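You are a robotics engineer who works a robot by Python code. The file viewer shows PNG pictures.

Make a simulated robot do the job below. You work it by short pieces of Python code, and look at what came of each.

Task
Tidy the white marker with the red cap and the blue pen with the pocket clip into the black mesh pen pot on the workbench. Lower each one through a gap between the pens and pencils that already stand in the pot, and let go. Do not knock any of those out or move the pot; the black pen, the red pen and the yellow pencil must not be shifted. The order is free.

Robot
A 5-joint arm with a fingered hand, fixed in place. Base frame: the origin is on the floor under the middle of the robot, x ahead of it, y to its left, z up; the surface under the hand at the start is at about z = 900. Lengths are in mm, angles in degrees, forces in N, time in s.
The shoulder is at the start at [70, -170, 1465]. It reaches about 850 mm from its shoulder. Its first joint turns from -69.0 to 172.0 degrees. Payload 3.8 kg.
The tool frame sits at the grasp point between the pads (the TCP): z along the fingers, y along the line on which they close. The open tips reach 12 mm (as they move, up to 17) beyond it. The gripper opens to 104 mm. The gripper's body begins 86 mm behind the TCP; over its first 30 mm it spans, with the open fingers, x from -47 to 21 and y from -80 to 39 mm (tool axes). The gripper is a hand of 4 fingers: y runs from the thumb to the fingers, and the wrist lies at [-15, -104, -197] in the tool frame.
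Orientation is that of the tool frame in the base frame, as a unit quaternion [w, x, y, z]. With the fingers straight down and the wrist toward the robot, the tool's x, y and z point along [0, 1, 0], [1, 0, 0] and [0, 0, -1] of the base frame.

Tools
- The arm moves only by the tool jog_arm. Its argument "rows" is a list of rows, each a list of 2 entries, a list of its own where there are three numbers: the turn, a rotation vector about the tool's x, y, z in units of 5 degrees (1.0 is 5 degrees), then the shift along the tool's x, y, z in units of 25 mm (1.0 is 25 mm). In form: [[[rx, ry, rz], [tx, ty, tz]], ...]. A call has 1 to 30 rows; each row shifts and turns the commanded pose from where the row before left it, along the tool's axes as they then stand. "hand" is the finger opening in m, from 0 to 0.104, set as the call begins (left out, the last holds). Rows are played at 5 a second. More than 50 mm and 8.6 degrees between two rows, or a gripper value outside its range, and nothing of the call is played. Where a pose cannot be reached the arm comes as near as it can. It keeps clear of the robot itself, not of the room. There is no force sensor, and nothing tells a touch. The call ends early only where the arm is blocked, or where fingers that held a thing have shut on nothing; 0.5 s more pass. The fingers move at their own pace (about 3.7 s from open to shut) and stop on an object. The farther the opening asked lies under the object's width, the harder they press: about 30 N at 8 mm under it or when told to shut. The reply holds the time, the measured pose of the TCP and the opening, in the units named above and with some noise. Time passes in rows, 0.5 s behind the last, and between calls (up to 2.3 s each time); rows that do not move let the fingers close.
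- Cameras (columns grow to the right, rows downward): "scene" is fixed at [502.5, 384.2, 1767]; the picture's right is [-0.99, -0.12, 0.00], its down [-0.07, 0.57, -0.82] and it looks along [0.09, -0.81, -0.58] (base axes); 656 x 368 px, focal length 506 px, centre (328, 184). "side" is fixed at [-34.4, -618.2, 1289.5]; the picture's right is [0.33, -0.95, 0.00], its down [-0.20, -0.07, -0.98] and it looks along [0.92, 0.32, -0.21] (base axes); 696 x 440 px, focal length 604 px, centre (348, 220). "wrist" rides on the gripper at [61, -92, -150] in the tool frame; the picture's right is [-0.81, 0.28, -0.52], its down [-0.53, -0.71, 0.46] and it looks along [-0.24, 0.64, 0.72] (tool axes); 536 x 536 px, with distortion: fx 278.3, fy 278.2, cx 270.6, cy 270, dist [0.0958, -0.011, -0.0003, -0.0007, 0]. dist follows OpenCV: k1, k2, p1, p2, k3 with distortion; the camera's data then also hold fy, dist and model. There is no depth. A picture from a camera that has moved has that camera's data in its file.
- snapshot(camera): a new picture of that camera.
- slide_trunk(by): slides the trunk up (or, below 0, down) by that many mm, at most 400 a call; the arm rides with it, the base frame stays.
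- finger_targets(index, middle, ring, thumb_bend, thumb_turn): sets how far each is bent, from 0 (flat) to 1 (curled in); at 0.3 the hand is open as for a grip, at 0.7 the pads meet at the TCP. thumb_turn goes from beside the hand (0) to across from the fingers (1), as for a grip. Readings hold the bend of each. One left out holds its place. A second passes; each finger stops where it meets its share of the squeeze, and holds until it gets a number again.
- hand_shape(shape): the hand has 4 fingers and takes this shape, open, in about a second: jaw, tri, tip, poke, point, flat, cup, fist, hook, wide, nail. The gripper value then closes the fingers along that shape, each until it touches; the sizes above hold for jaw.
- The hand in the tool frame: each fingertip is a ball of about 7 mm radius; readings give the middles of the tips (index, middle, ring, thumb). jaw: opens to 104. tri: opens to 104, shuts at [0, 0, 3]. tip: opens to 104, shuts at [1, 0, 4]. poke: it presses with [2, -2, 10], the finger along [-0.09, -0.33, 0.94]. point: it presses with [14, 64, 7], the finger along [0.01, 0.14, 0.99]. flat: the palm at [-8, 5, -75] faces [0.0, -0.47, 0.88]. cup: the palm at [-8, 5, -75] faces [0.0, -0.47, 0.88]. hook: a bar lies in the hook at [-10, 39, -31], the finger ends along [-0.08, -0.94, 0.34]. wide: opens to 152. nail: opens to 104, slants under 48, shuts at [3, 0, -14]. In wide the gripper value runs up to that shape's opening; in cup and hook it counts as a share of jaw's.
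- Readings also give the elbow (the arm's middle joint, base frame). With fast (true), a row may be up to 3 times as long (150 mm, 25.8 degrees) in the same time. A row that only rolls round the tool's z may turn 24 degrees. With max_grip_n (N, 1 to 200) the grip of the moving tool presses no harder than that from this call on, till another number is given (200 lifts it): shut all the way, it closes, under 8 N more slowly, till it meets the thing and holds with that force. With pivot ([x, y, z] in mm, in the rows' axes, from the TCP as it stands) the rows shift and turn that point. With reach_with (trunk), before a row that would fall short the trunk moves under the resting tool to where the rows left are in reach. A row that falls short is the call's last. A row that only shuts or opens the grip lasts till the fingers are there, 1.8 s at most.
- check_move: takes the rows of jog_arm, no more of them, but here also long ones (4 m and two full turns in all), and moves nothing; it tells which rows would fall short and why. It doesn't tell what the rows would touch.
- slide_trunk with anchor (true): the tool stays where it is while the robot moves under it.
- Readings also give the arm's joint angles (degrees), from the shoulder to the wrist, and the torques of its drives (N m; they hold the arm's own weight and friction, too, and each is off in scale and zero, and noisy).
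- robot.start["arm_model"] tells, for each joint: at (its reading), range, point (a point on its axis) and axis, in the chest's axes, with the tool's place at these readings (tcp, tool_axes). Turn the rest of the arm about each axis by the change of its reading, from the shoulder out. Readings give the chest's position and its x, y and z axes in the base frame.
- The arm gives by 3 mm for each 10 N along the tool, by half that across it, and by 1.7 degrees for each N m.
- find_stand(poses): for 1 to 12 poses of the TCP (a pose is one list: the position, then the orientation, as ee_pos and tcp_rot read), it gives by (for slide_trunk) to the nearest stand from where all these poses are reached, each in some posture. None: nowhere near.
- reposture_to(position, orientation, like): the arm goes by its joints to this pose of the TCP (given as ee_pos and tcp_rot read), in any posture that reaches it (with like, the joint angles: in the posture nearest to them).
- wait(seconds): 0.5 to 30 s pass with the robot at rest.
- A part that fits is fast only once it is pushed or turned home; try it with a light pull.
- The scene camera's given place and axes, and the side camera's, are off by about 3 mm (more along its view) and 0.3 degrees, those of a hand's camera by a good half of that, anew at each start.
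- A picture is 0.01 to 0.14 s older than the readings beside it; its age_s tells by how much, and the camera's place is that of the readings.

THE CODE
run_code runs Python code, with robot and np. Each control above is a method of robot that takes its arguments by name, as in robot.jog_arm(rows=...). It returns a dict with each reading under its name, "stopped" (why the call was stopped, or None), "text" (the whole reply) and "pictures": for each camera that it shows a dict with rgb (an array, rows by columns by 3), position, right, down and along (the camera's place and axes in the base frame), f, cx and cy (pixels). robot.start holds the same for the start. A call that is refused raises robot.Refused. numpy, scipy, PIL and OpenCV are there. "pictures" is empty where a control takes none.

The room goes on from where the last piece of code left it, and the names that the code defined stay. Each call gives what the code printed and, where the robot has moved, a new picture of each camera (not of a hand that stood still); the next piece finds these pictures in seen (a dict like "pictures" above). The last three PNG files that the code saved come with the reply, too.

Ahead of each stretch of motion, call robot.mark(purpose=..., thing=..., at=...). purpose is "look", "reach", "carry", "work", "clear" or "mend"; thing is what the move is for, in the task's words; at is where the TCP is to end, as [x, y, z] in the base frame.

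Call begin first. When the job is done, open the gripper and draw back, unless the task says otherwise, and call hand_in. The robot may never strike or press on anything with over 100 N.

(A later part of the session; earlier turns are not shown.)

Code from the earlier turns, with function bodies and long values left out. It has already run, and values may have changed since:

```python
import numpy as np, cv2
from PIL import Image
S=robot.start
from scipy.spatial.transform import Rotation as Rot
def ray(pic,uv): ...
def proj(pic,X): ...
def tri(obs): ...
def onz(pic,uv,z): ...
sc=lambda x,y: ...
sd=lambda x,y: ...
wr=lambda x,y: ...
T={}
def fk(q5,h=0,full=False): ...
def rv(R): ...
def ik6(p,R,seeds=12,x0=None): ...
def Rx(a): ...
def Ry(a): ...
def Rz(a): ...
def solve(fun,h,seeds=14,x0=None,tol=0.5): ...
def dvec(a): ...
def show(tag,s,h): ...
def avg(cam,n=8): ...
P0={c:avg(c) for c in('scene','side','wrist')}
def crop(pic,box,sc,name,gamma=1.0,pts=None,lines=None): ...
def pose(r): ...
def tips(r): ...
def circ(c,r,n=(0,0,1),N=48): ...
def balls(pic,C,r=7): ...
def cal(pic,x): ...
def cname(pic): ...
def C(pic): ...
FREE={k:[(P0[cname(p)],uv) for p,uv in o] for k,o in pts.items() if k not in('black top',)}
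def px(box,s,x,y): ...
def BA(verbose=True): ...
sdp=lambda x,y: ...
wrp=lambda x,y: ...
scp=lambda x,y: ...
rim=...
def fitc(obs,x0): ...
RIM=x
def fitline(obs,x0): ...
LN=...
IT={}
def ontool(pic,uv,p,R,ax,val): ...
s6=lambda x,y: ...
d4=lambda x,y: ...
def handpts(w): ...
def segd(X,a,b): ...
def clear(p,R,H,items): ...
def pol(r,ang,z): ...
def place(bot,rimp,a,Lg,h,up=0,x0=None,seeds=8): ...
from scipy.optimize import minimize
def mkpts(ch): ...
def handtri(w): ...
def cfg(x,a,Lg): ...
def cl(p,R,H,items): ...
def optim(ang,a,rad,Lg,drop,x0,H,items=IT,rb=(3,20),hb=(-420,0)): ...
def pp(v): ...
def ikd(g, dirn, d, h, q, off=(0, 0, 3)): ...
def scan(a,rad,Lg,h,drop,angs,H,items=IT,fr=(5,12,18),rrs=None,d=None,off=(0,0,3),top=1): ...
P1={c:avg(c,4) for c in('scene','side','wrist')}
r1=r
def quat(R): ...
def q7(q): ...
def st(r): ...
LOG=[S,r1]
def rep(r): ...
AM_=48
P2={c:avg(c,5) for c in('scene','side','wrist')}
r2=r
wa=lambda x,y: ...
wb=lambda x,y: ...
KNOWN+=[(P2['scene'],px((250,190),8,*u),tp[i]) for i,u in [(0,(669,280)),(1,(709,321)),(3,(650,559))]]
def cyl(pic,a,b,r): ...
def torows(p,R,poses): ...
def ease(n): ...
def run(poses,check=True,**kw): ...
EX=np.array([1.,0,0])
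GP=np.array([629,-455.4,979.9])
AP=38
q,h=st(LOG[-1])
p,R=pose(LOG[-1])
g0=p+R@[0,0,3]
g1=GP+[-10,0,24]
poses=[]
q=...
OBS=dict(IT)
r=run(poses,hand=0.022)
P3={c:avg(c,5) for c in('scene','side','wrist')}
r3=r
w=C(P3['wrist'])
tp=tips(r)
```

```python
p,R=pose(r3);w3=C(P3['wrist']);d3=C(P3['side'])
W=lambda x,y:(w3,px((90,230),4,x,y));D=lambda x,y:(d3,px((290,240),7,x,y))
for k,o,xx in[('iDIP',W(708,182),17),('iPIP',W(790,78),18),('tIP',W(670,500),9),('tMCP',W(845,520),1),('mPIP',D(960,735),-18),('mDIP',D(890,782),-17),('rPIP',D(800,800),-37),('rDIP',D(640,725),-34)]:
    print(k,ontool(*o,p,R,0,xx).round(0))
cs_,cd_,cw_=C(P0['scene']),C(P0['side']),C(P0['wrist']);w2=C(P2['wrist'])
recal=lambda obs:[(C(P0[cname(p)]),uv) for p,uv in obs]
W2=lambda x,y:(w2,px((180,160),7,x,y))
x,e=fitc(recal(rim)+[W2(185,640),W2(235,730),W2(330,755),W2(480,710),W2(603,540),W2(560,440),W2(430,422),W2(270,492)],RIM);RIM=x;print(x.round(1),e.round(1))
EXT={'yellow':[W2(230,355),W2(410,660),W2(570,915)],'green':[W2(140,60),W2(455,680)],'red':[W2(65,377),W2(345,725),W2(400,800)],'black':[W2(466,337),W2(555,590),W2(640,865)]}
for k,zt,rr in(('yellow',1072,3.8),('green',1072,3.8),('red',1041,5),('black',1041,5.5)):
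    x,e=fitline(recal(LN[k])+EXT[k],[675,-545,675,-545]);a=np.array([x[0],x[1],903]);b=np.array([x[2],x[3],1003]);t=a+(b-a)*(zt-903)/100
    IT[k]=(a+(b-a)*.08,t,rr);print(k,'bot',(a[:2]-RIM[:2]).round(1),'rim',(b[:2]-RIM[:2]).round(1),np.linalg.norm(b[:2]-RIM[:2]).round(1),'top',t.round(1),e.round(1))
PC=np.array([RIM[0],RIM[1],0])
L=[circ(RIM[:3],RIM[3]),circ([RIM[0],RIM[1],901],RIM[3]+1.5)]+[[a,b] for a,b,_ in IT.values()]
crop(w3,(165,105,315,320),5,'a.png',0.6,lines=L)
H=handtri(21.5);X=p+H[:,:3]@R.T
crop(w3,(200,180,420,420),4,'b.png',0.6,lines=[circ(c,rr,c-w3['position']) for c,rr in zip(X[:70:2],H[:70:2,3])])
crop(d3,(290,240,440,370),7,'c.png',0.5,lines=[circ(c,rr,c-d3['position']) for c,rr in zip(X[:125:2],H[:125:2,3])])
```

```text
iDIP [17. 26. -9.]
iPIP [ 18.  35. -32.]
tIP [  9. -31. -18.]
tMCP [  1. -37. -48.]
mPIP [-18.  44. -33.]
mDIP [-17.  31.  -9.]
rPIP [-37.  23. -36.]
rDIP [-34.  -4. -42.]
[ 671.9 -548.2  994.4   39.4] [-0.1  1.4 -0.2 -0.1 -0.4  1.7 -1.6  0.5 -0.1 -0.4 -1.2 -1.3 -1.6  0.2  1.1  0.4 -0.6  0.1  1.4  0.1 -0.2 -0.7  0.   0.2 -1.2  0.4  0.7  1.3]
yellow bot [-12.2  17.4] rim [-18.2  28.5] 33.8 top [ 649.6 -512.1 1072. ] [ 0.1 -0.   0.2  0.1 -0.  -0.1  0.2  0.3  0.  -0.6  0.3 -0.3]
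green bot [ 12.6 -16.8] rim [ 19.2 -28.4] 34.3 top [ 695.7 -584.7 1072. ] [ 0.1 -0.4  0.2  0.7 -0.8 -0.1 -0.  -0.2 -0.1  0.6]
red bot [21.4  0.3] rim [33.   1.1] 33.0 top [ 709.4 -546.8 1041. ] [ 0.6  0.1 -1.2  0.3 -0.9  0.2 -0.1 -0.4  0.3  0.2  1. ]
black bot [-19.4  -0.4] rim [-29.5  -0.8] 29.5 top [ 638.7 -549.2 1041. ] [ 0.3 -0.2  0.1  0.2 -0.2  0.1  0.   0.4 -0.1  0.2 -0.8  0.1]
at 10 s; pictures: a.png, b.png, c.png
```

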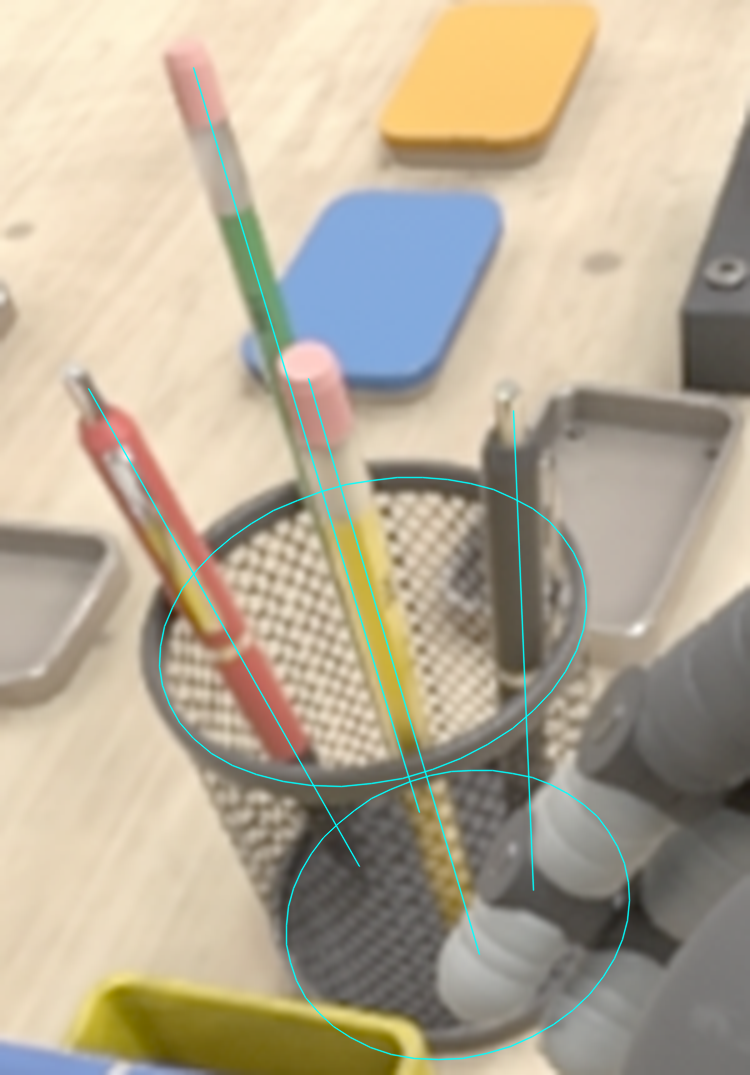

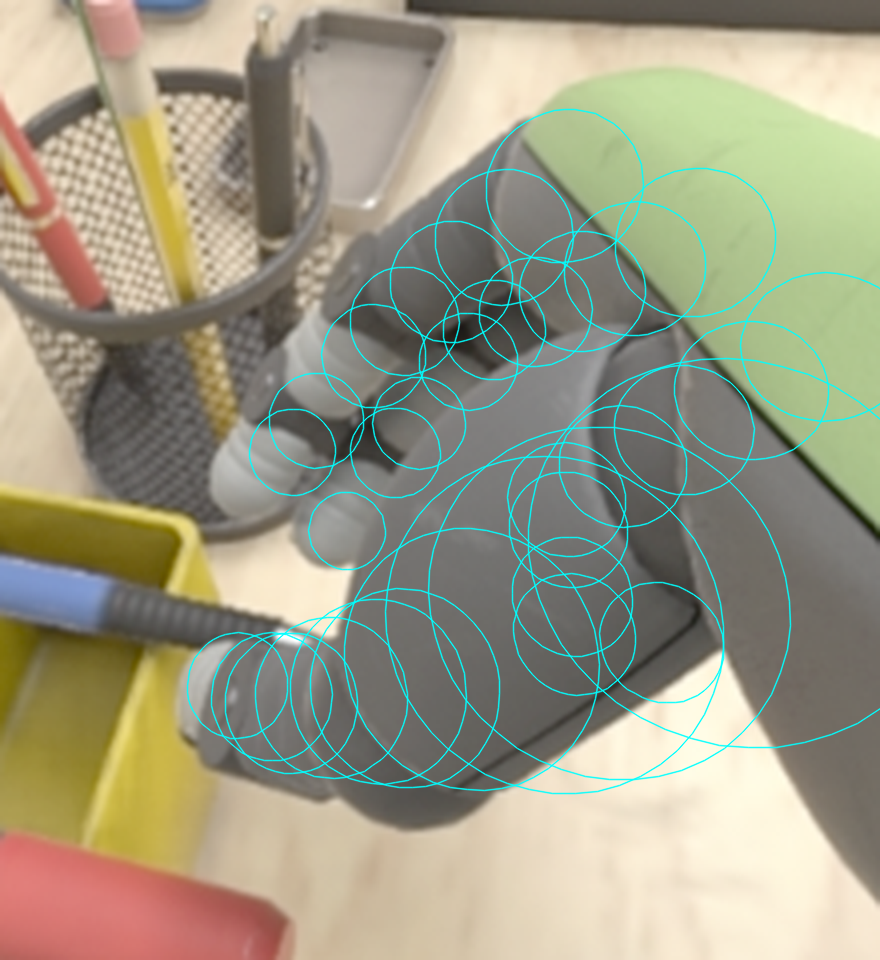

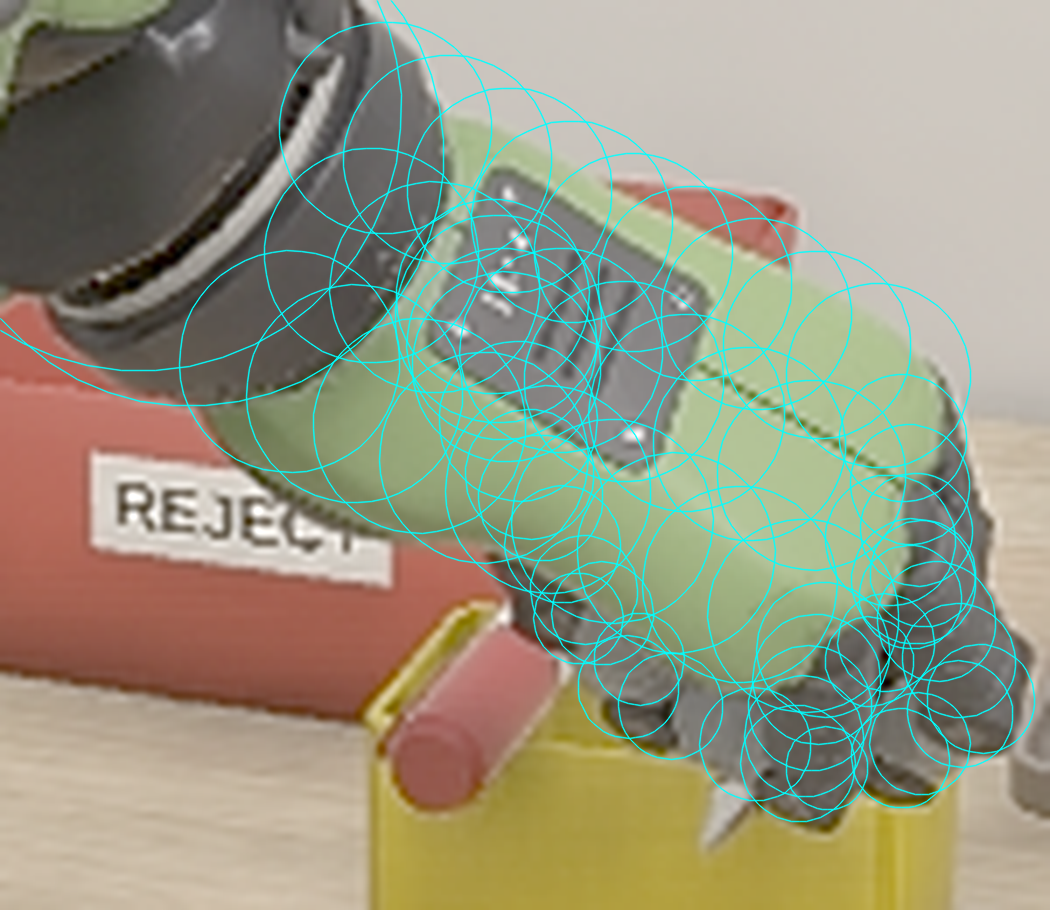

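```python
def handtri(w,wt=None):
    e=(w-21.5)/2;t=e if wt is None else (wt-21.5)/2
    return mkpts([[(0,-19-t,4,7.7),(0,-30-t*.65,-18,9),(1,-37-t*.3,-48,11),(5,-36,-75,15),(5,-35,-95,15)],
    [(9.3,16.7+e,4,6.8),(9.5,26+e*.7,-9,8),(10,35+e*.35,-32,8.5),(10,30,-78,10)],
    [(-8.9,18.7+e,3.3,7),(-9,31+e*.85,-9,8),(-9.5,44+e*.5,-33,9),(-10,30,-80,10)],
    [(-25,-7,-54.5,7),(-26,-4,-41,8),(-29,23,-36,9),(-32,28,-82,10)]])
PC=np.array([672.2,-548.3,0])
def best(a,rad,Lg,drop,gap,H,items=IT,h=-149,d=None,off=(0,0,3),q_=None,pcm=5):
    d=dvec(a) if d is None else d;out=[]
    e=np.array([np.cos(np.radians(gap)),np.sin(np.radians(gap)),0])
    def geo(q):
        p,R=fk(q,h);u=-(R@d);g=p+R@off;at=lambda z:g+u*(z-g[2])/u[2]
        return p,R,u,g,g-u*Lg,at(904),at(997)
    def con(v):
        p,R,u,g,b,f,r=geo(v[:5]);c=[np.min([cl(p+u*s,R,H,items) for s in(0,15,30,50)],0)-v[5]]
        X=np.linspace(f,g+u*15,12);c.append([segd(X,A,B).min()-rr-rad-pcm for A,B,rr in items.values()])
        fr=(f-PC)[:2];r_=(r-PC)[:2];n=r_/np.linalg.norm(r_);lat=fr[0]*n[1]-fr[1]*n[0]
        c.append([35.5-rad-np.linalg.norm(r_),np.linalg.norm(r_)-(31-rad),904+drop-b[2],b[2]-904,fr@n-5,20-fr@n,3-lat,3+lat,(r-f)@e-9]);return np.concatenate(c)
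    for an in(-16,0,16):
      for r0 in(6,16):
        f=pol(r0,gap+an/2,904);r=pol(35-rad,gap+an,997);u=(r-f)/np.linalg.norm(r-f)
        q,ok=ikd(f+u*(Lg+drop),-u,d,h,np.array([45,31,66,-60,-37.]) if q_ is None else q_,off)
        if not ok: continue
        s=minimize(lambda v:-v[5],np.r_[q,0],constraints={'type':'ineq','fun':con},bounds=[(x-20,x+20) for x in q]+[(-30,30)],method='SLSQP',options={'maxiter':50})
        if con(s.x).min()>-.3: out.append((s.x[5],s.x[:5]))
    if not out: return None,'none'
    m,q=max(out,key=lambda t:t[0]);G=geo(q)
    return q,'%5.1f %s%s %s'%(m,pp(G[5]),pp(G[6]),cl(G[0],G[1],H,items).round())
for a in(20,26,32,38,45):
    print('pen 242',a,[best(a,4.8,113,dr,242,handtri(16))[1] for dr in(15,25,35)])
for a in(38,50):
    print('pen 62',a,[best(a,4.8,113,dr,62,handtri(16))[1] for dr in(15,25,35)])
for a in(40,50,60):
    print('marker 62',a,[best(a,9.3,119,dr,62,handtri(25))[1] for dr in(15,25,35)])
for a in(20,30,40):
    print('marker 242',a,[best(a,9.3,119,dr,242,handtri(25))[1] for dr in(15,25,35)])
```

```text
pen 242 20 ['  3.7 (r18,228°)(r26,238°) [ 4. 11. 14.  6.]', '  7.5 (r17,236°)(r26,246°) [ 7.  7. 16.  7.]', '  8.0 (r17,236°)(r26,246°) [ 8.  8. 18. 14.]']
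pen 242 26 ['  6.2 (r19,223°)(r27,232°) [ 6. 11. 14.  6.]', '  8.6 (r19,228°)(r27,237°) [ 9. 10. 18.  9.]', ' 11.3 (r6,208°)(r31,234°) [11. 11. 30. 21.]']
pen 242 32 ['  7.1 (r20,223°)(r29,227°) [ 7. 13. 17.  7.]', ' 10.6 (r5,209°)(r27,229°) [11. 11. 23. 11.]', ' 15.4 (r5,213°)(r31,227°) [15. 15. 34. 19.]']
pen 242 38 ['  8.5 (r5,212°)(r29,226°) [ 9.  9. 19.  9.]', ' 14.1 (r6,253°)(r31,225°) [14. 14. 29. 14.]', ' 17.1 (r6,256°)(r31,225°) [20. 17. 36. 17.]']
pen 242 45 [' 10.9 (r6,247°)(r31,216°) [12. 15. 27. 11.]', ' 12.4 (r6,249°)(r31,218°) [20. 16. 32. 12.]', ' 15.8 (r6,253°)(r31,222°) [31. 16. 38. 16.]']
pen 62 38 ['  6.5 (r6,61°)(r31,30°) [ 7. 33.  7. 34.]', '  8.8 (r6,65°)(r31,34°) [ 9. 37.  9. 39.]', ' 12.4 (r6,67°)(r31,36°) [12. 41. 12. 45.]']
pen 62 50 [' 10.1 (r6,64°)(r31,33°) [10. 36. 10. 36.]', ' 12.6 (r6,68°)(r31,37°) [13. 40. 13. 41.]', ' 15.9 (r6,71°)(r31,40°) [16. 44. 16. 46.]']
marker 62 40 [' -0.5 (r6,73°)(r26,42°) [-1. 38. 14. 28.]', '  1.9 (r6,73°)(r26,42°) [ 2. 40. 16. 33.]', '  6.6 (r6,73°)(r26,42°) [ 7. 42. 22. 39.]']
marker 62 50 ['  2.4 (r6,73°)(r26,42°) [ 2. 40. 11. 30.]', '  5.3 (r6,73°)(r26,42°) [ 5. 42. 14. 34.]', ' 10.0 (r6,73°)(r26,42°) [10. 44. 19. 39.]']
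marker 62 60 ['  5.1 (r6,73°)(r26,42°) [ 5. 42.  8. 31.]', '  8.4 (r6,73°)(r26,42°) [ 8. 44. 11. 34.]', ' 12.6 (r6,73°)(r26,42°) [13. 46. 17. 39.]']
marker 242 20 ['  6.6 (r14,244°)(r23,245°) [ 8.  7. 12.  7.]', '  8.3 (r13,246°)(r22,245°) [ 8.  8. 15. 10.]', '  8.9 (r13,245°)(r22,245°) [ 9.  9. 18. 16.]']
marker 242 30 ['  8.7 (r17,242°)(r26,236°) [ 9.  9. 16.  9.]', ' 10.5 (r15,245°)(r24,237°) [11. 11. 18. 11.]', ' 13.5 (r6,262°)(r22,233°) [13. 13. 26. 16.]']
marker 242 40 ['  6.2 (r17,243°)(r26,233°) [14.  6. 15.  6.]', '  7.5 (r14,247°)(r23,235°) [22.  8. 17.  8.]', '  8.8 (r13,248°)(r22,235°) [27.  9. 23. 13.]']
at 10 s; pictures: none, as the robot has not moved
```

```python
OFF=np.array([0,0,3.8])
def line(g1,d,dirn,n,off=OFF):
    q,h=st(LOG[-1]);p,R=pose(LOG[-1]);g0=p+R@off;o=[]
    for s in ease(n):
        q,ok=ikd(g0+(g1-g0)*s,dirn,d,h,q,off);assert ok;o.append(fk(q,h))
    return o
poses=line(GP,dvec(AP),EX,5)
r=run(poses);print(tips(r).round(1));p,R=pose(r);print(p+R@OFF)
w=C(r['pictures']['wrist']) if r['pictures'] else C(avg('wrist',2))
crop(w,(90,230,400,460),4,'a.png',0.6,lines=balls(w,tips(r))+cyl(w,T['pen tip'],T['pen tail(blue end)'],4.7))
```

```text
max step mm 7.127882513411679 deg 0.5217410876095537
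time_s: 11.6
ee_pos: [627.9, -454.9, 984.3]
tcp_rot: [-0.065, 0.943, -0.021, 0.324]
finger_gap: 21.5
shape: tri
bend: [0.61, 0.61, 0.95, 0.62, 1.0]
fingertips: [[9.3, 16.7, 4.0], [-8.9, 18.7, 3.3], [-25.1, -7.2, -54.5], [-0.1, -19.1, 4.1]]
joint angles: [25.2, 31.0, 0.0, 85.3, 0.0, -76.8, 100.4]
joint torques: [11.79, 6.97, 0.9, 5.18, 0.12, 0.71, -0.04]
elbow: [221.9, -347.0, 1064.1]
joints allow a turn about the tool's z of: [10.0, -20.0]
trunk travel left (down, up): [-768.0, 172.0]
chest position: [0.3, 0.3, 1315.7]
chest axes: [[1.0, 0.0, 0.0], [0.0, 1.0, 0.0002], [0.0, -0.0002, 1.0]]
stopped None | meas-model [ 0.8 -0.3 -0.4] [ 0.1   0.14 -0.08]
err [1.2 0.9 1.4] [-0.01  0.07  0.15]
[[ 637.7 -471.8  984.6]
 [ 623.  -472.3  973.8]
 [ 574.6 -451.7 1012.6]
 [ 630.3 -435.5  983.6]]
[ 630.23500672 -454.48540862  981.33084901]
at 12 s; pictures: scene, wrist, side, a.png
```

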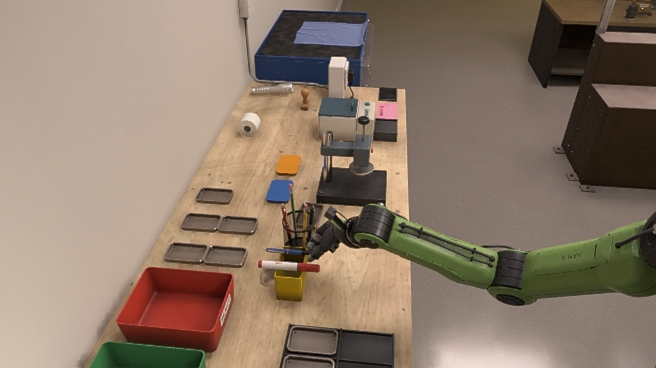

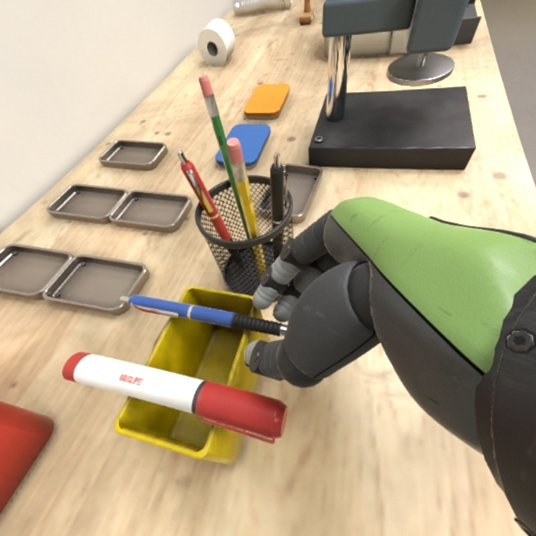

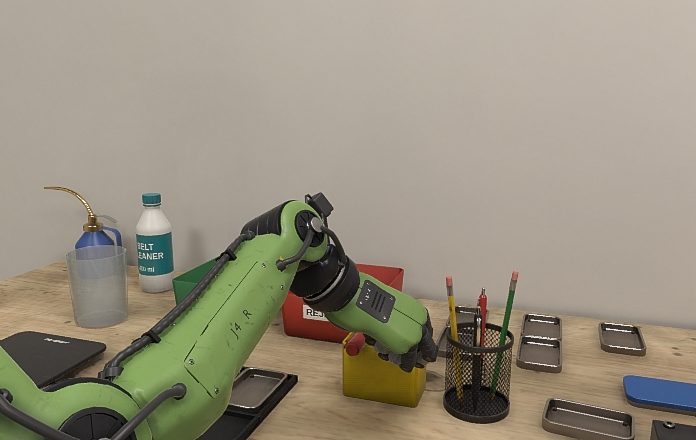

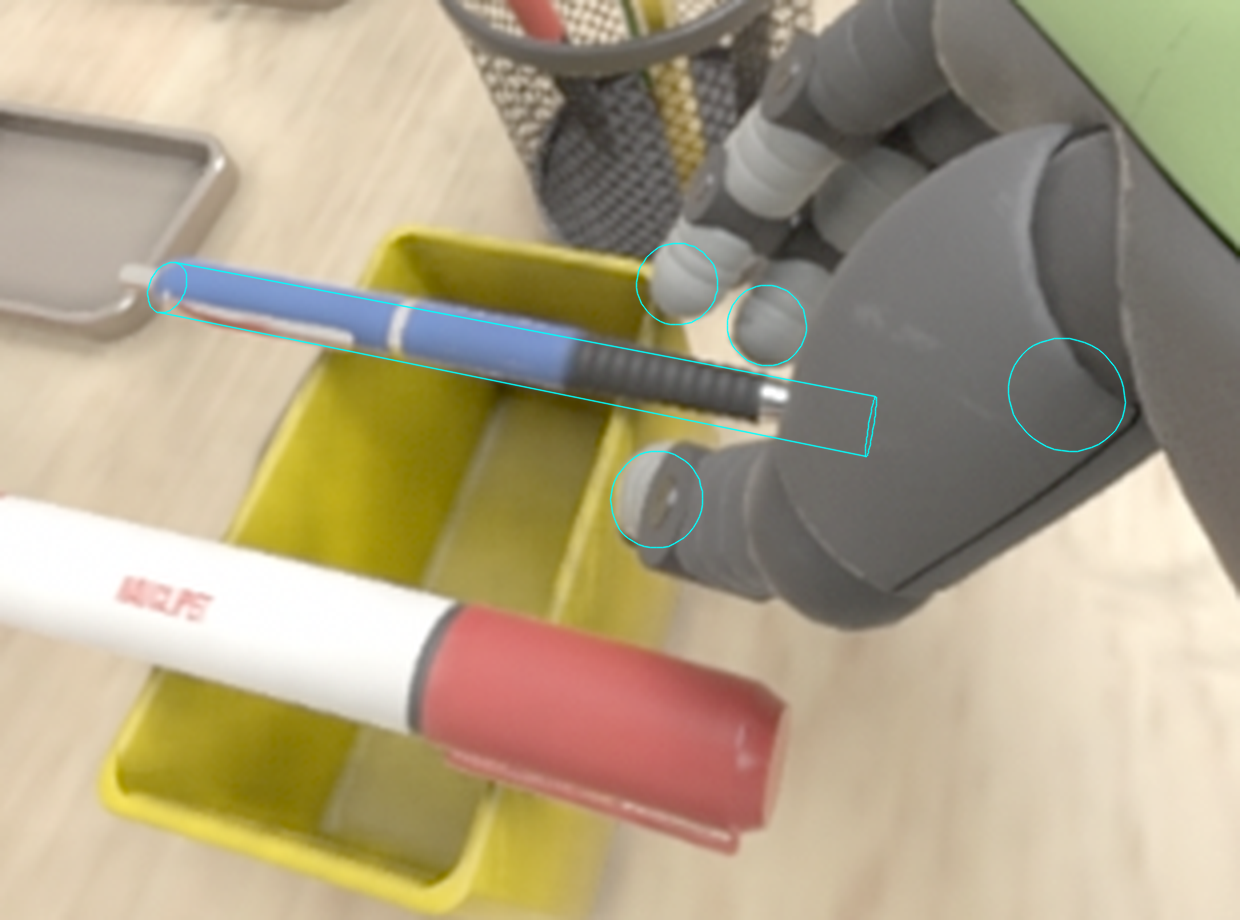

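```python
P4={c:avg(c,4) for c in('wrist',)};r4=r
CT=[]
for rr,PP in((r1,P1),(r2,P2),(r3,P3),(r4,P4)):
    p,R=pose(rr);pm,Rm=fk(*st(rr));w=PP['wrist'];M=np.stack([w['right'],w['down'],w['along']],1)
    for a,b in((p,R),(pm,Rm)):
        CT.append(np.r_[b.T@(w['position']-a),rv(b.T@M)]);print(CT[-1][:3].round(1),np.degrees(CT[-1][3:]).round(2))
CTm=np.mean(CT,0);cpos=CTm[:3];cM=cv2.Rodrigues(CTm[3:])[0]
def fuse(rr,w):
    p,R=pose(rr);pm,Rm=fk(*st(rr));M=np.stack([w['right'],w['down'],w['along']],1);Rc=M@cM.T
    Rf=Rot.from_matrix([R,Rm,Rc]).mean().as_matrix();pf=(p+pm+w['position']-Rf@cpos)/3
    return pf,Rf
def refit(rr,w):
    if 'tool' not in w:
        pf,Rf=fuse(rr,w);w['tool']=(pf,Rf);w['position']=pf+Rf@cpos;w['right'],w['down'],w['along']=(Rf@cM).T
    return w
for rr,PP in((S,P0),(r1,P1),(r2,P2),(r3,P3),(r4,P4)): refit(rr,PP['wrist'])
def ftips(rr,PP): p,R=PP['wrist']['tool'];return p+np.array(rr['fingertips'])@R.T
KNOWN=[k for k in KNOWN if cname(k[0])!='wrist']
tp=ftips(r2,P2);KNOWN+=[(*wb(683,697),tp[0]),(*wb(806,772),tp[1])]
w3_=lambda x,y:(P3['wrist'],px((90,230),4,x,y));w4_=lambda x,y:(P4['wrist'],px((90,230),4,x,y))
tp=ftips(r4,P4);KNOWN+=[(*w4_(689,278),tp[0]),(*w4_(775,324),tp[1])]
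for k,a,b in(('marker cap end',(710,766),(770,768)),('bin c1',(432,905),(452,905)),('bin c2',(112,812),(103,803)),('bin c3',(388,283),(400,230)),('pen tail(blue end)',(172,333),(165,283))):
    FREE[k]+=[w3_(*a),w4_(*b)]
FREE['bin c4'].append(w3_(632,320))
for k,u in(('green top',(185,50)),('red top',(76,372)),('black top',(507,388)),('yellow top',(306,362))): FREE[k].append((P3['wrist'],px((165,105),5,*u)))
BA()
p,R=P4['wrist']['tool'];print('grip pt',p+R@OFF)
for k in('pen tip','pen tail(blue end)'): print(k,(R.T@(T[k]-p)).round(1))
w=C(P4['wrist'])
for u in((760,398),(575,362),(402,326),(165,283)): print(onz(w,w4_(*u)[1],979.9).round(1))
```

```text
[  62.   -92.  -149.5] [-33.25  48.18 142.69]
[  61.7  -91.5 -148.9] [-33.31  48.26 142.56]
[  60.6  -91.5 -149.1] [-33.43  48.4  142.4 ]
[  60.4  -91.2 -149.3] [-33.4   48.33 142.48]
[  62.1  -91.5 -149.7] [-33.12  48.13 142.6 ]
[  61.7  -90.3 -149.2] [-33.35  48.18 142.59]
[  60.3  -90.8 -150.5] [-33.2   48.5  142.48]
[  61.3  -90.3 -149.6] [-33.42  48.41 142.55]
scene [ 1.   -1.37  4.36  0.22  0.39  0.03]
side [ 3.84 -0.57 -0.91  0.05 -0.05  0.13]
wrist [-1.11 -0.28  0.98 -0.13  0.13  0.1 ]
marker cap end [ 605.7 -405.3  986.2] [[-0.1, -0.1], [0.1, -0.2], [-0.7, 0.6], [-0.3, -0.1], [0.0, 1.7], [-0.1, -1.7]]
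marker tail [ 739.3 -404.9  985.7] [[0.2, -0.3], [-0.1, 0.6], [0.0, -0.9], [0.1, -0.1]]
pen tip [ 601.7 -455.4  980.5] [[0.3, 0.2], [0.2, -0.1], [-0.4, 0.5], [-0.6, -0.1]]
pen tail(blue end) [ 733.6 -455.3  981.6] [[0.1, -0.1], [-0.2, 0.1], [0.4, -0.1], [-0.1, 0.3], [-0.4, 0.0], [0.5, -0.1]]
yellow top [ 648.5 -511.5 1075. ] [[0.6, 0.7], [-0.3, -0.0], [1.0, -0.2], [0.5, 0.3], [-0.3, -0.1]]
green top [ 695.6 -584.7 1074.5] [[0.1, 0.2], [0.1, -0.3], [0.3, 0.2], [-0.1, -0.0]]
red top [ 709.  -545.9 1045.1] [[0.3, 0.1], [-0.0, 0.1], [0.4, 0.1], [-0.4, -0.2]]
yellow tip [ 660.7 -531.2  904.7] [[-0.3, 0.2], [0.3, -0.4], [0.2, -0.2]]
black tip [ 653.5 -548.6  904.2] [[0.3, -0.2], [-0.4, 0.3], [-0.2, 0.1]]
bin c1 [ 643.5 -381.2  975.6] [[-0.2, 0.1], [0.0, -0.0], [-0.2, -0.0], [0.2, -0.3], [-1.2, 0.2], [0.9, -0.1]]
bin c2 [ 698.1 -380.6  975.8] [[0.7, 0.3], [-1.1, 0.2], [-0.0, -0.5], [0.0, 0.4], [-0.7, 0.1], [0.5, -0.9]]
bin c3 [ 698.1 -476.8  976.2] [[-0.1, -0.5], [-0.2, 0.1], [0.1, 0.0], [0.4, -0.1], [-0.3, 0.1], [0.0, -0.0]]
bin c4 [ 643.5 -477.9  976.2] [[-0.5, -0.2], [0.3, -0.5], [0.7, 0.0], [0.3, 0.3], [0.2, 0.5]]
bin b1 [ 643.4 -381.6  903.5] [[-0.2, 0.4], [0.1, -0.4], [-0.1, 0.4]]
black top [ 638.1 -548.  1046. ] [[0.2, 0.2], [-0.0, -0.3], [-0.0, -0.0], [-0.1, -0.0]]
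[('side', [0.3, 0.3]), ('side', [0.2, -0.1]), ('side', [0.8, -0.2]), ('side', [-0.2, 0.3]), ('scene', [-0.2, -0.4]), ('scene', [-0.2, -0.1]), ('scene', [-0.3, 0.1]), ('scene', [-0.2, -0.0]), ('scene', [-0.3, -0.4]), ('wrist', [0.3, 0.5]), ('wrist', [0.7, 0.1]), ('wrist', [-0.9, 0.8]), ('wrist', [-0.1, -0.3])]
grip pt [ 629.58970403 -454.58573932  981.59289001]
pen tip [-22.6   0.8 -12.6]
pen tail(blue end) [82.   1.  67.8]
[ 620.2 -455.7  979.9]
[ 653.  -455.6  979.9]
[ 686.4 -456.1  979.9]
[ 735.4 -455.8  979.9]
at 12 s; pictures: none, as the robot has not moved
```

```python
Z=[[0,0,0],[0,0,0]]
r=robot.jog_arm(rows=[[[0,0,0],[-0.3/25,1.4/25,0.6/25]]]+[Z]*4,hand=0.0,max_grip_n=10);rep(r)
def wpic(r,n=3): return refit(r,avg('wrist',n))
w5=wpic(r);r5=r;w=C(w5)
crop(w,(90,230,400,460),4,'a.png',0.6,lines=balls(w,ftips(r,{'wrist':w5}))+cyl(w,T['pen tip'],T['pen tail(blue end)'],4.7))
```

```text
time_s: 13.0
ee_pos: [626.8, -455.8, 983.7]
tcp_rot: [-0.064, 0.943, -0.021, 0.326]
finger_gap: 2.0
shape: tri
bend: [0.68, 0.68, 0.97, 0.69, 1.0]
fingertips: [[9.4, 8.5, 4.3], [-7.9, 8.7, 3.9], [-25.3, -6.7, -58.0], [0.2, -8.5, 3.3]]
joint angles: [25.1, 31.1, 0.0, 85.0, 0.0, -76.5, 100.5]
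joint torques: [11.46, 7.42, 0.96, 5.51, 0.05, 0.63, -0.06]
elbow: [220.7, -342.6, 1063.7]
joints allow a turn about the tool's z of: [10.0, -20.0]
trunk travel left (down, up): [-768.0, 172.0]
chest position: [0.1, 0.3, 1315.7]
chest axes: [[1.0, 0.0, 0.0001], [0.0, 1.0, 0.0002], [-0.0001, -0.0002, 1.0]]
stopped None | meas-model [0.2 0.5 0.7] [ 0.03 -0.13 -0.02]
at 13 s; pictures: scene, wrist, side, a.png
```

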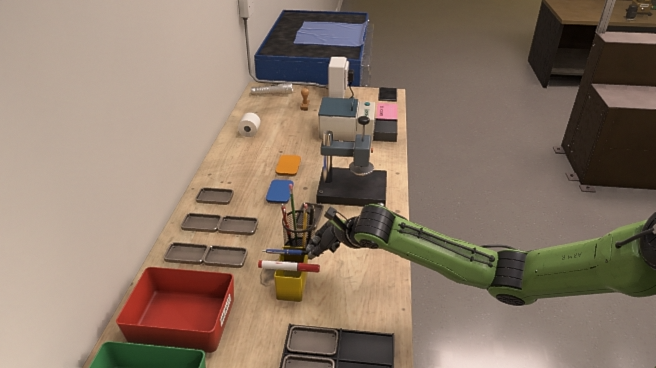

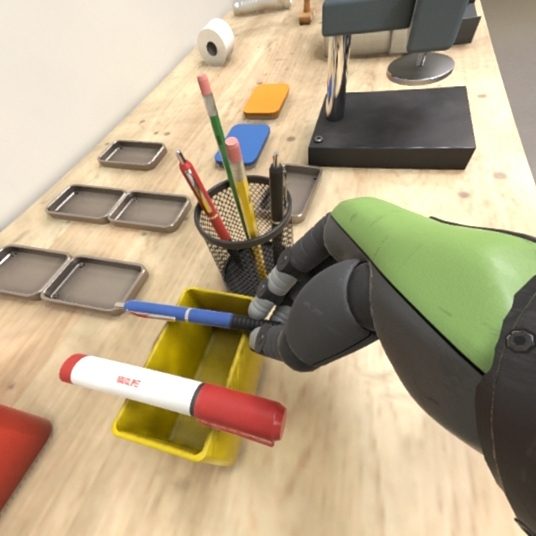

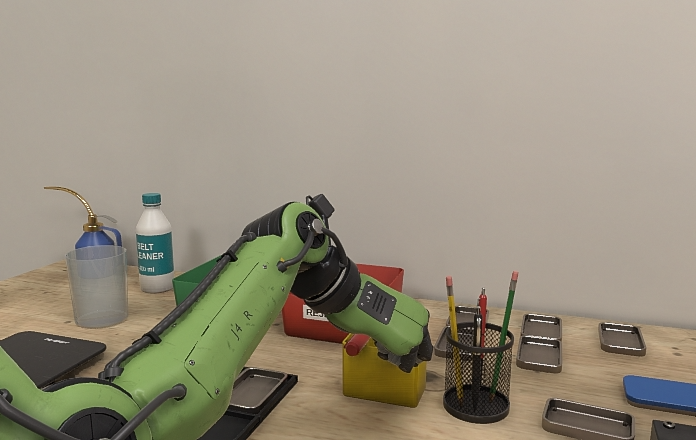

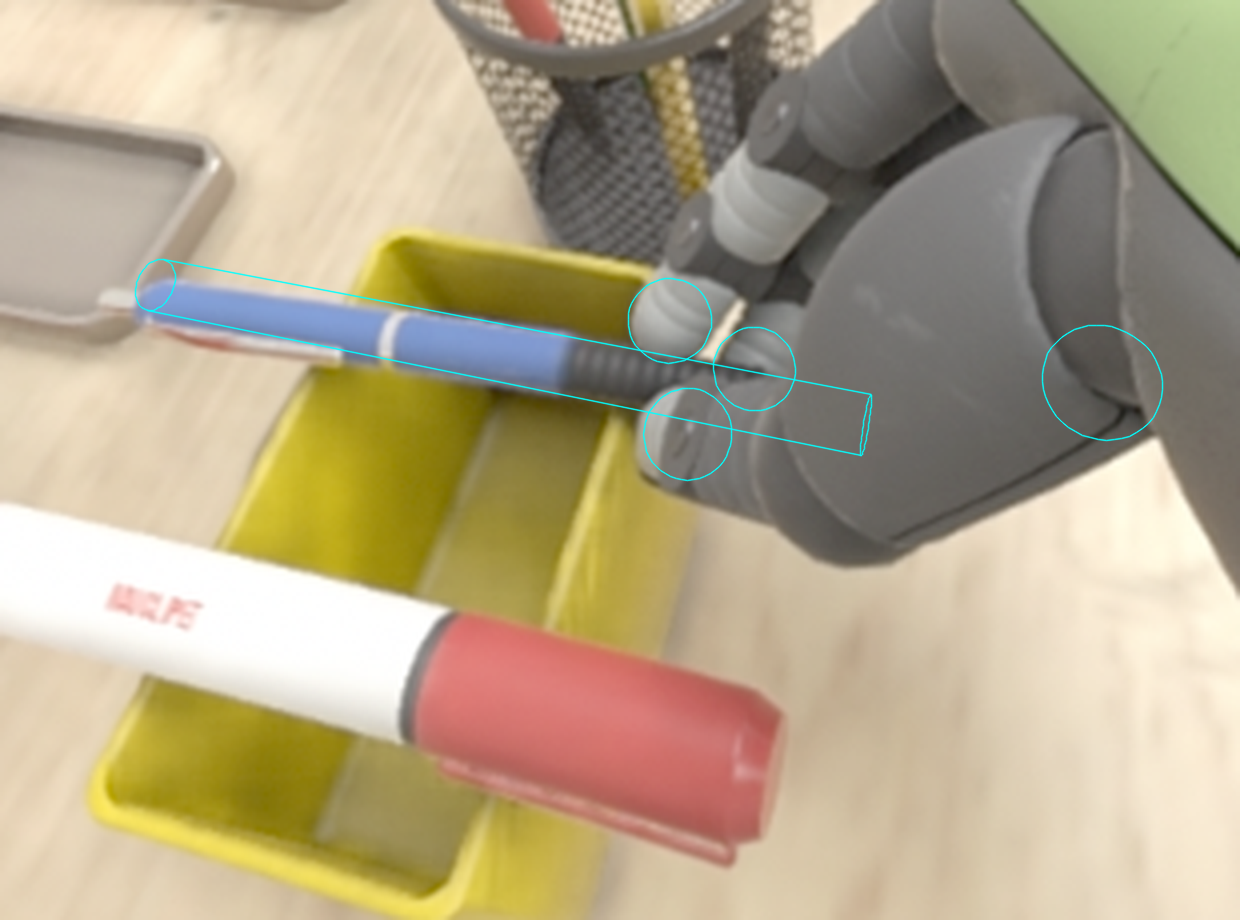

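```python
robot.mark(purpose='carry',thing='blue pen with the pocket clip',at=[642,-576,1040])
def cur():
    r=LOG[-1];p,R=pose(r);pm,Rm=fk(*st(r));return (p+pm)/2,Rot.from_matrix([R,Rm]).mean().as_matrix()
def run(poses,start=None,**kw):
    p,R=start or cur();rows=torows(p,R,poses)
    print('max step mm',round(max(np.linalg.norm(x[1]) for x in rows)*25,1),'deg',round(max(np.linalg.norm(x[0]) for x in rows)*5,1))
    r=robot.jog_arm(rows=rows,**kw);rep(r);p,R=cur()
    print('err',(p-poses[-1][0]).round(1),np.degrees(rv(R@poses[-1][1].T)).round(2));return r
poses=line(GP+[-3,0,55],dvec(AP),EX,6)
r=run(poses,start=w5['tool']);CMD=poses[-1]
w6=wpic(r);r6=r;w=C(w6);P6={c:avg(c,3) for c in('scene','side')}
p,R=w6['tool'];g=p+R@OFF;dd=R@dvec(AP)
for pic,box,s,n in((w,(90,230,400,460),4,'a.png'),(C(P6['scene']),(245,190,365,280),9,'b.png'),(C(P6['side']),(330,240,460,370),7,'c.png')):
    crop(pic,box,s,n,0.6,lines=cyl(pic,g-28*dd,g+113*dd,4.7))
```

```text
max step mm 13.1 deg 0.6
time_s: 14.6
ee_pos: [624.2, -455.4, 1037.9]
tcp_rot: [-0.048, 0.945, -0.016, 0.322]
finger_gap: 3.2
shape: tri
bend: [0.69, 0.7, 1.0, 0.69, 1.0]
fingertips: [[8.9, 7.1, 4.0], [-8.4, 8.1, 3.0], [-24.8, -4.7, -66.4], [0.2, -8.5, 3.3]]
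joint angles: [28.3, 32.7, 0.0, 91.0, 0.0, -85.1, 98.0]
joint torques: [11.88, 7.31, 1.0, 5.03, 0.2, 0.6, -0.04]
elbow: [232.0, -354.7, 1078.5]
joints allow a turn about the tool's z of: [20.0, -10.0]
trunk travel left (down, up): [-768.0, 172.0]
chest position: [0.4, 0.3, 1315.7]
chest axes: [[1.0, 0.0, -0.0001], [0.0, 1.0, 0.0003], [0.0001, -0.0003, 1.0]]
stopped None | meas-model [ 0.6  0.4 -0.3] [0.15 0.07 0.16]
err [0.2 0.1 0.2] [ 0.16  0.33 -0.01]
at 15 s; pictures: scene, wrist, side, a.png, b.png, c.png
```

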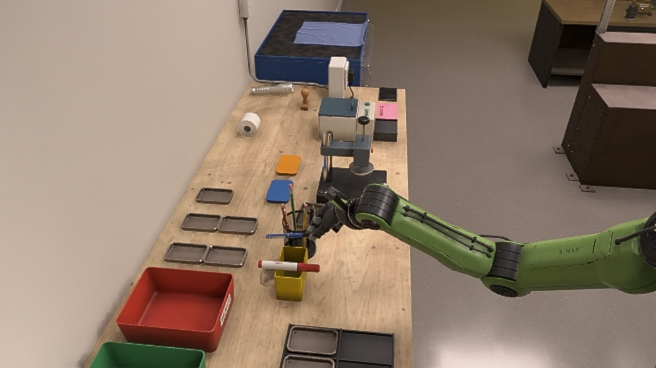

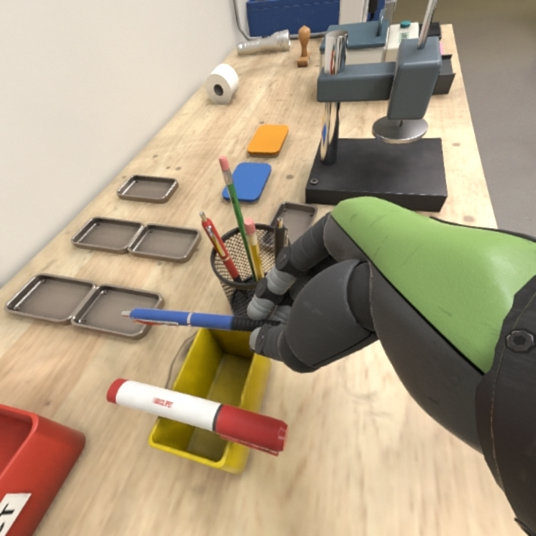

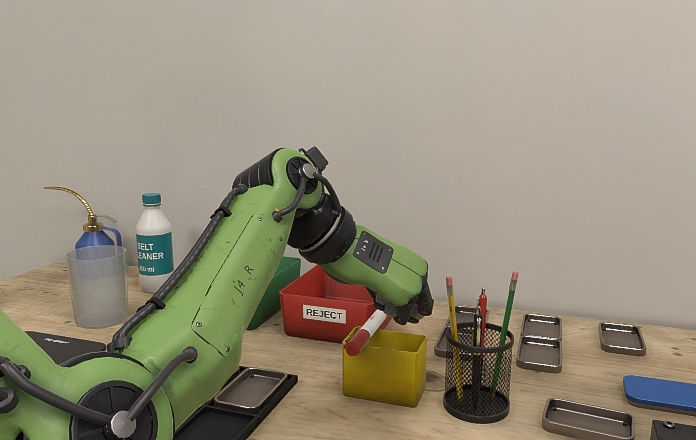

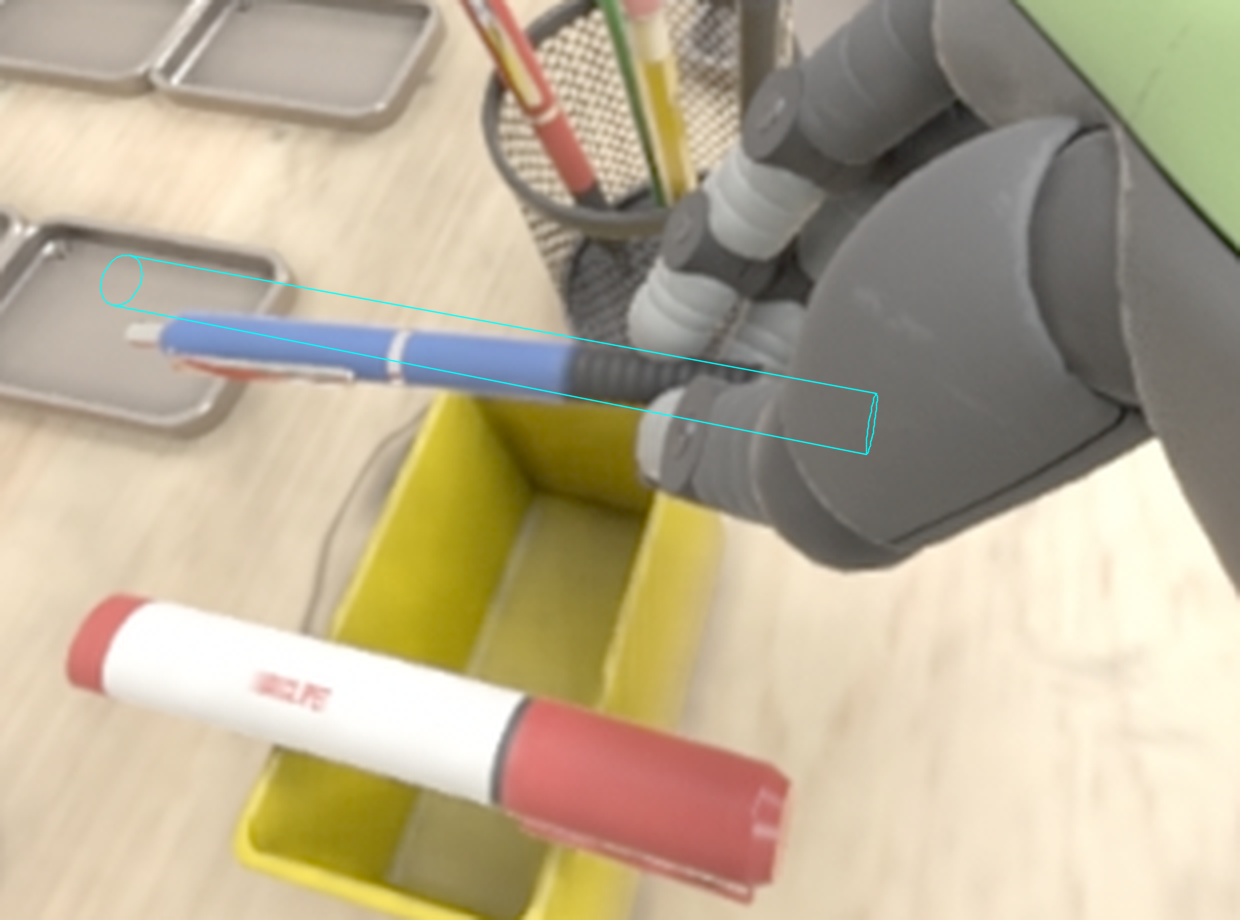

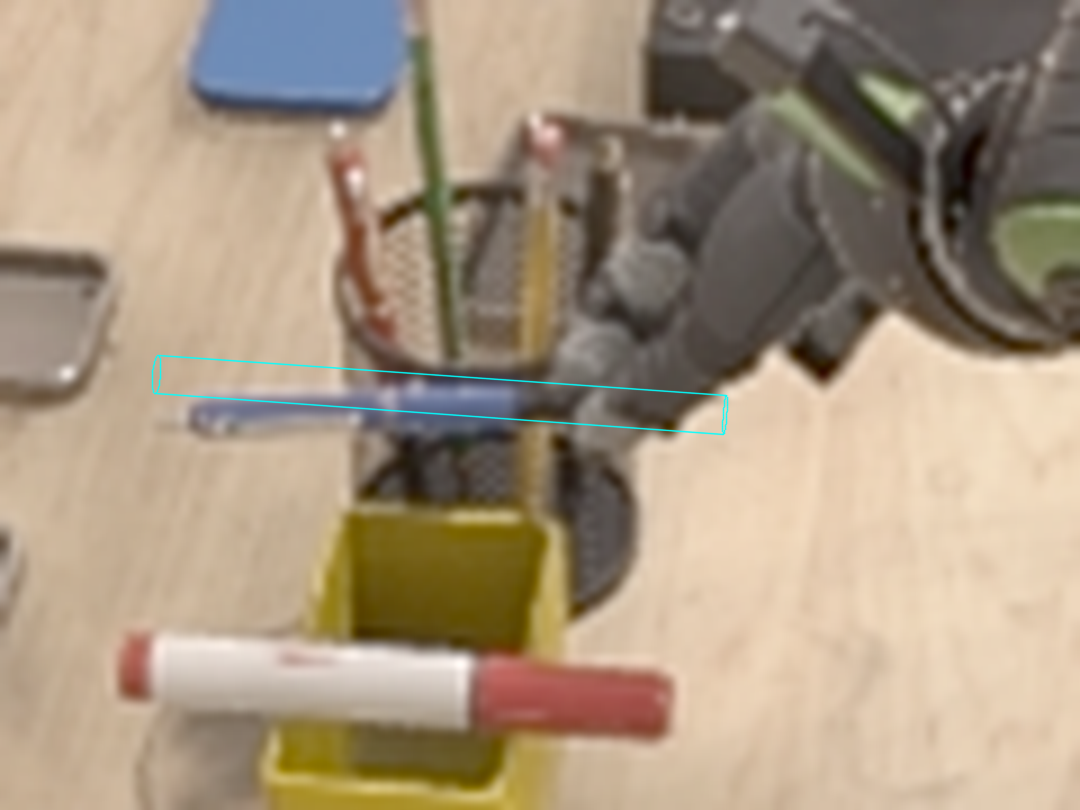

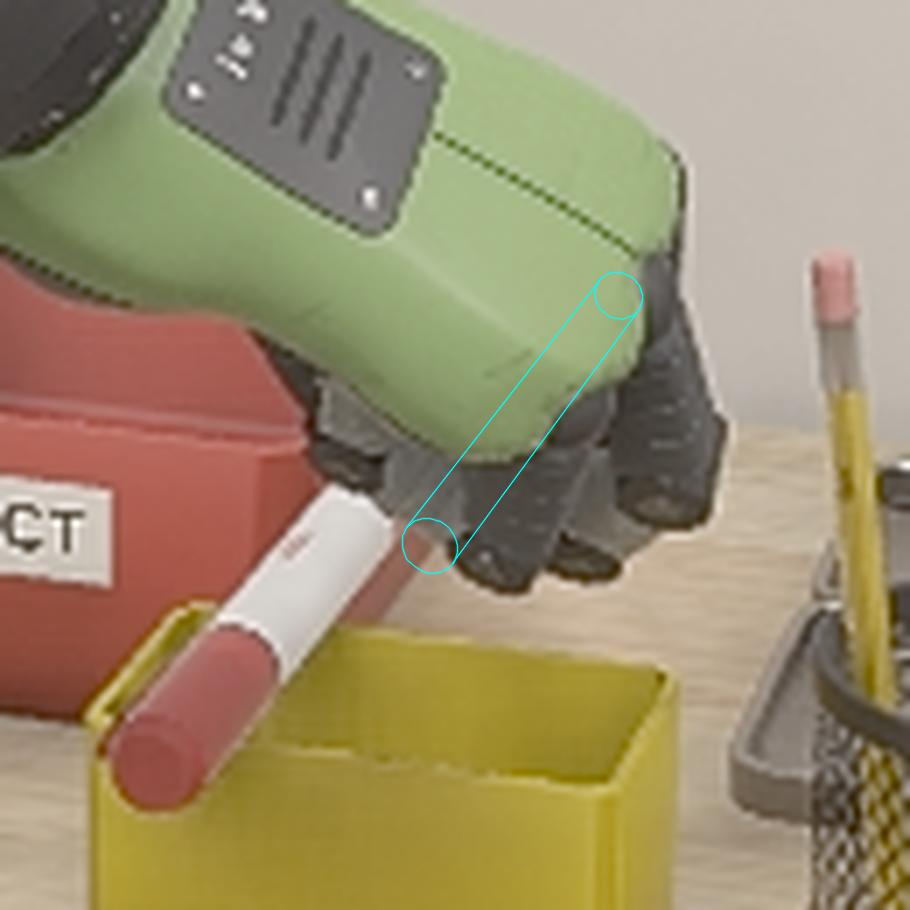

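```python
s6_=C(P6['scene'])
for k,a,b in(('button',(126,333),(160,425)),('blue end',(168,336),(192,417)),('grip end',(572,372),(520,403))):
    X,e=tri([(w,px((90,230),4,*a)),(s6_,px((245,190),9,*b))]);print(k,X.round(1),(R.T@(X-p)).round(1),e)
rr=robot.snapshot(camera='wrist');print({k:v for k,v in rr.items() if k!='pictures'})
w7=rr['pictures']['wrist']
Image.fromarray(np.vstack([cv2.resize(x['rgb'][285:360,105:315],None,fx=5,fy=5,interpolation=cv2.INTER_CUBIC) for x in(w5,w6,w7)])).save('a.png')
```

```text
button [ 737.6 -448.6 1025.6] [82.2 -6.4 80. ] [[1.0, 1.3], [-0.3, -0.5]]
blue end [ 729.3 -449.7 1026.9] [76.4 -5.4 73.8] [[0.2, 0.3], [-0.0, -0.1]]
grip end [ 648.2 -454.  1035.5] [17.8 -1.9 17.1] [[0.2, 0.1], [-0.0, -0.0]]
{'stopped': None, 'text': 'taken', 'taken': ''}
at 15 s; pictures: a.png
```

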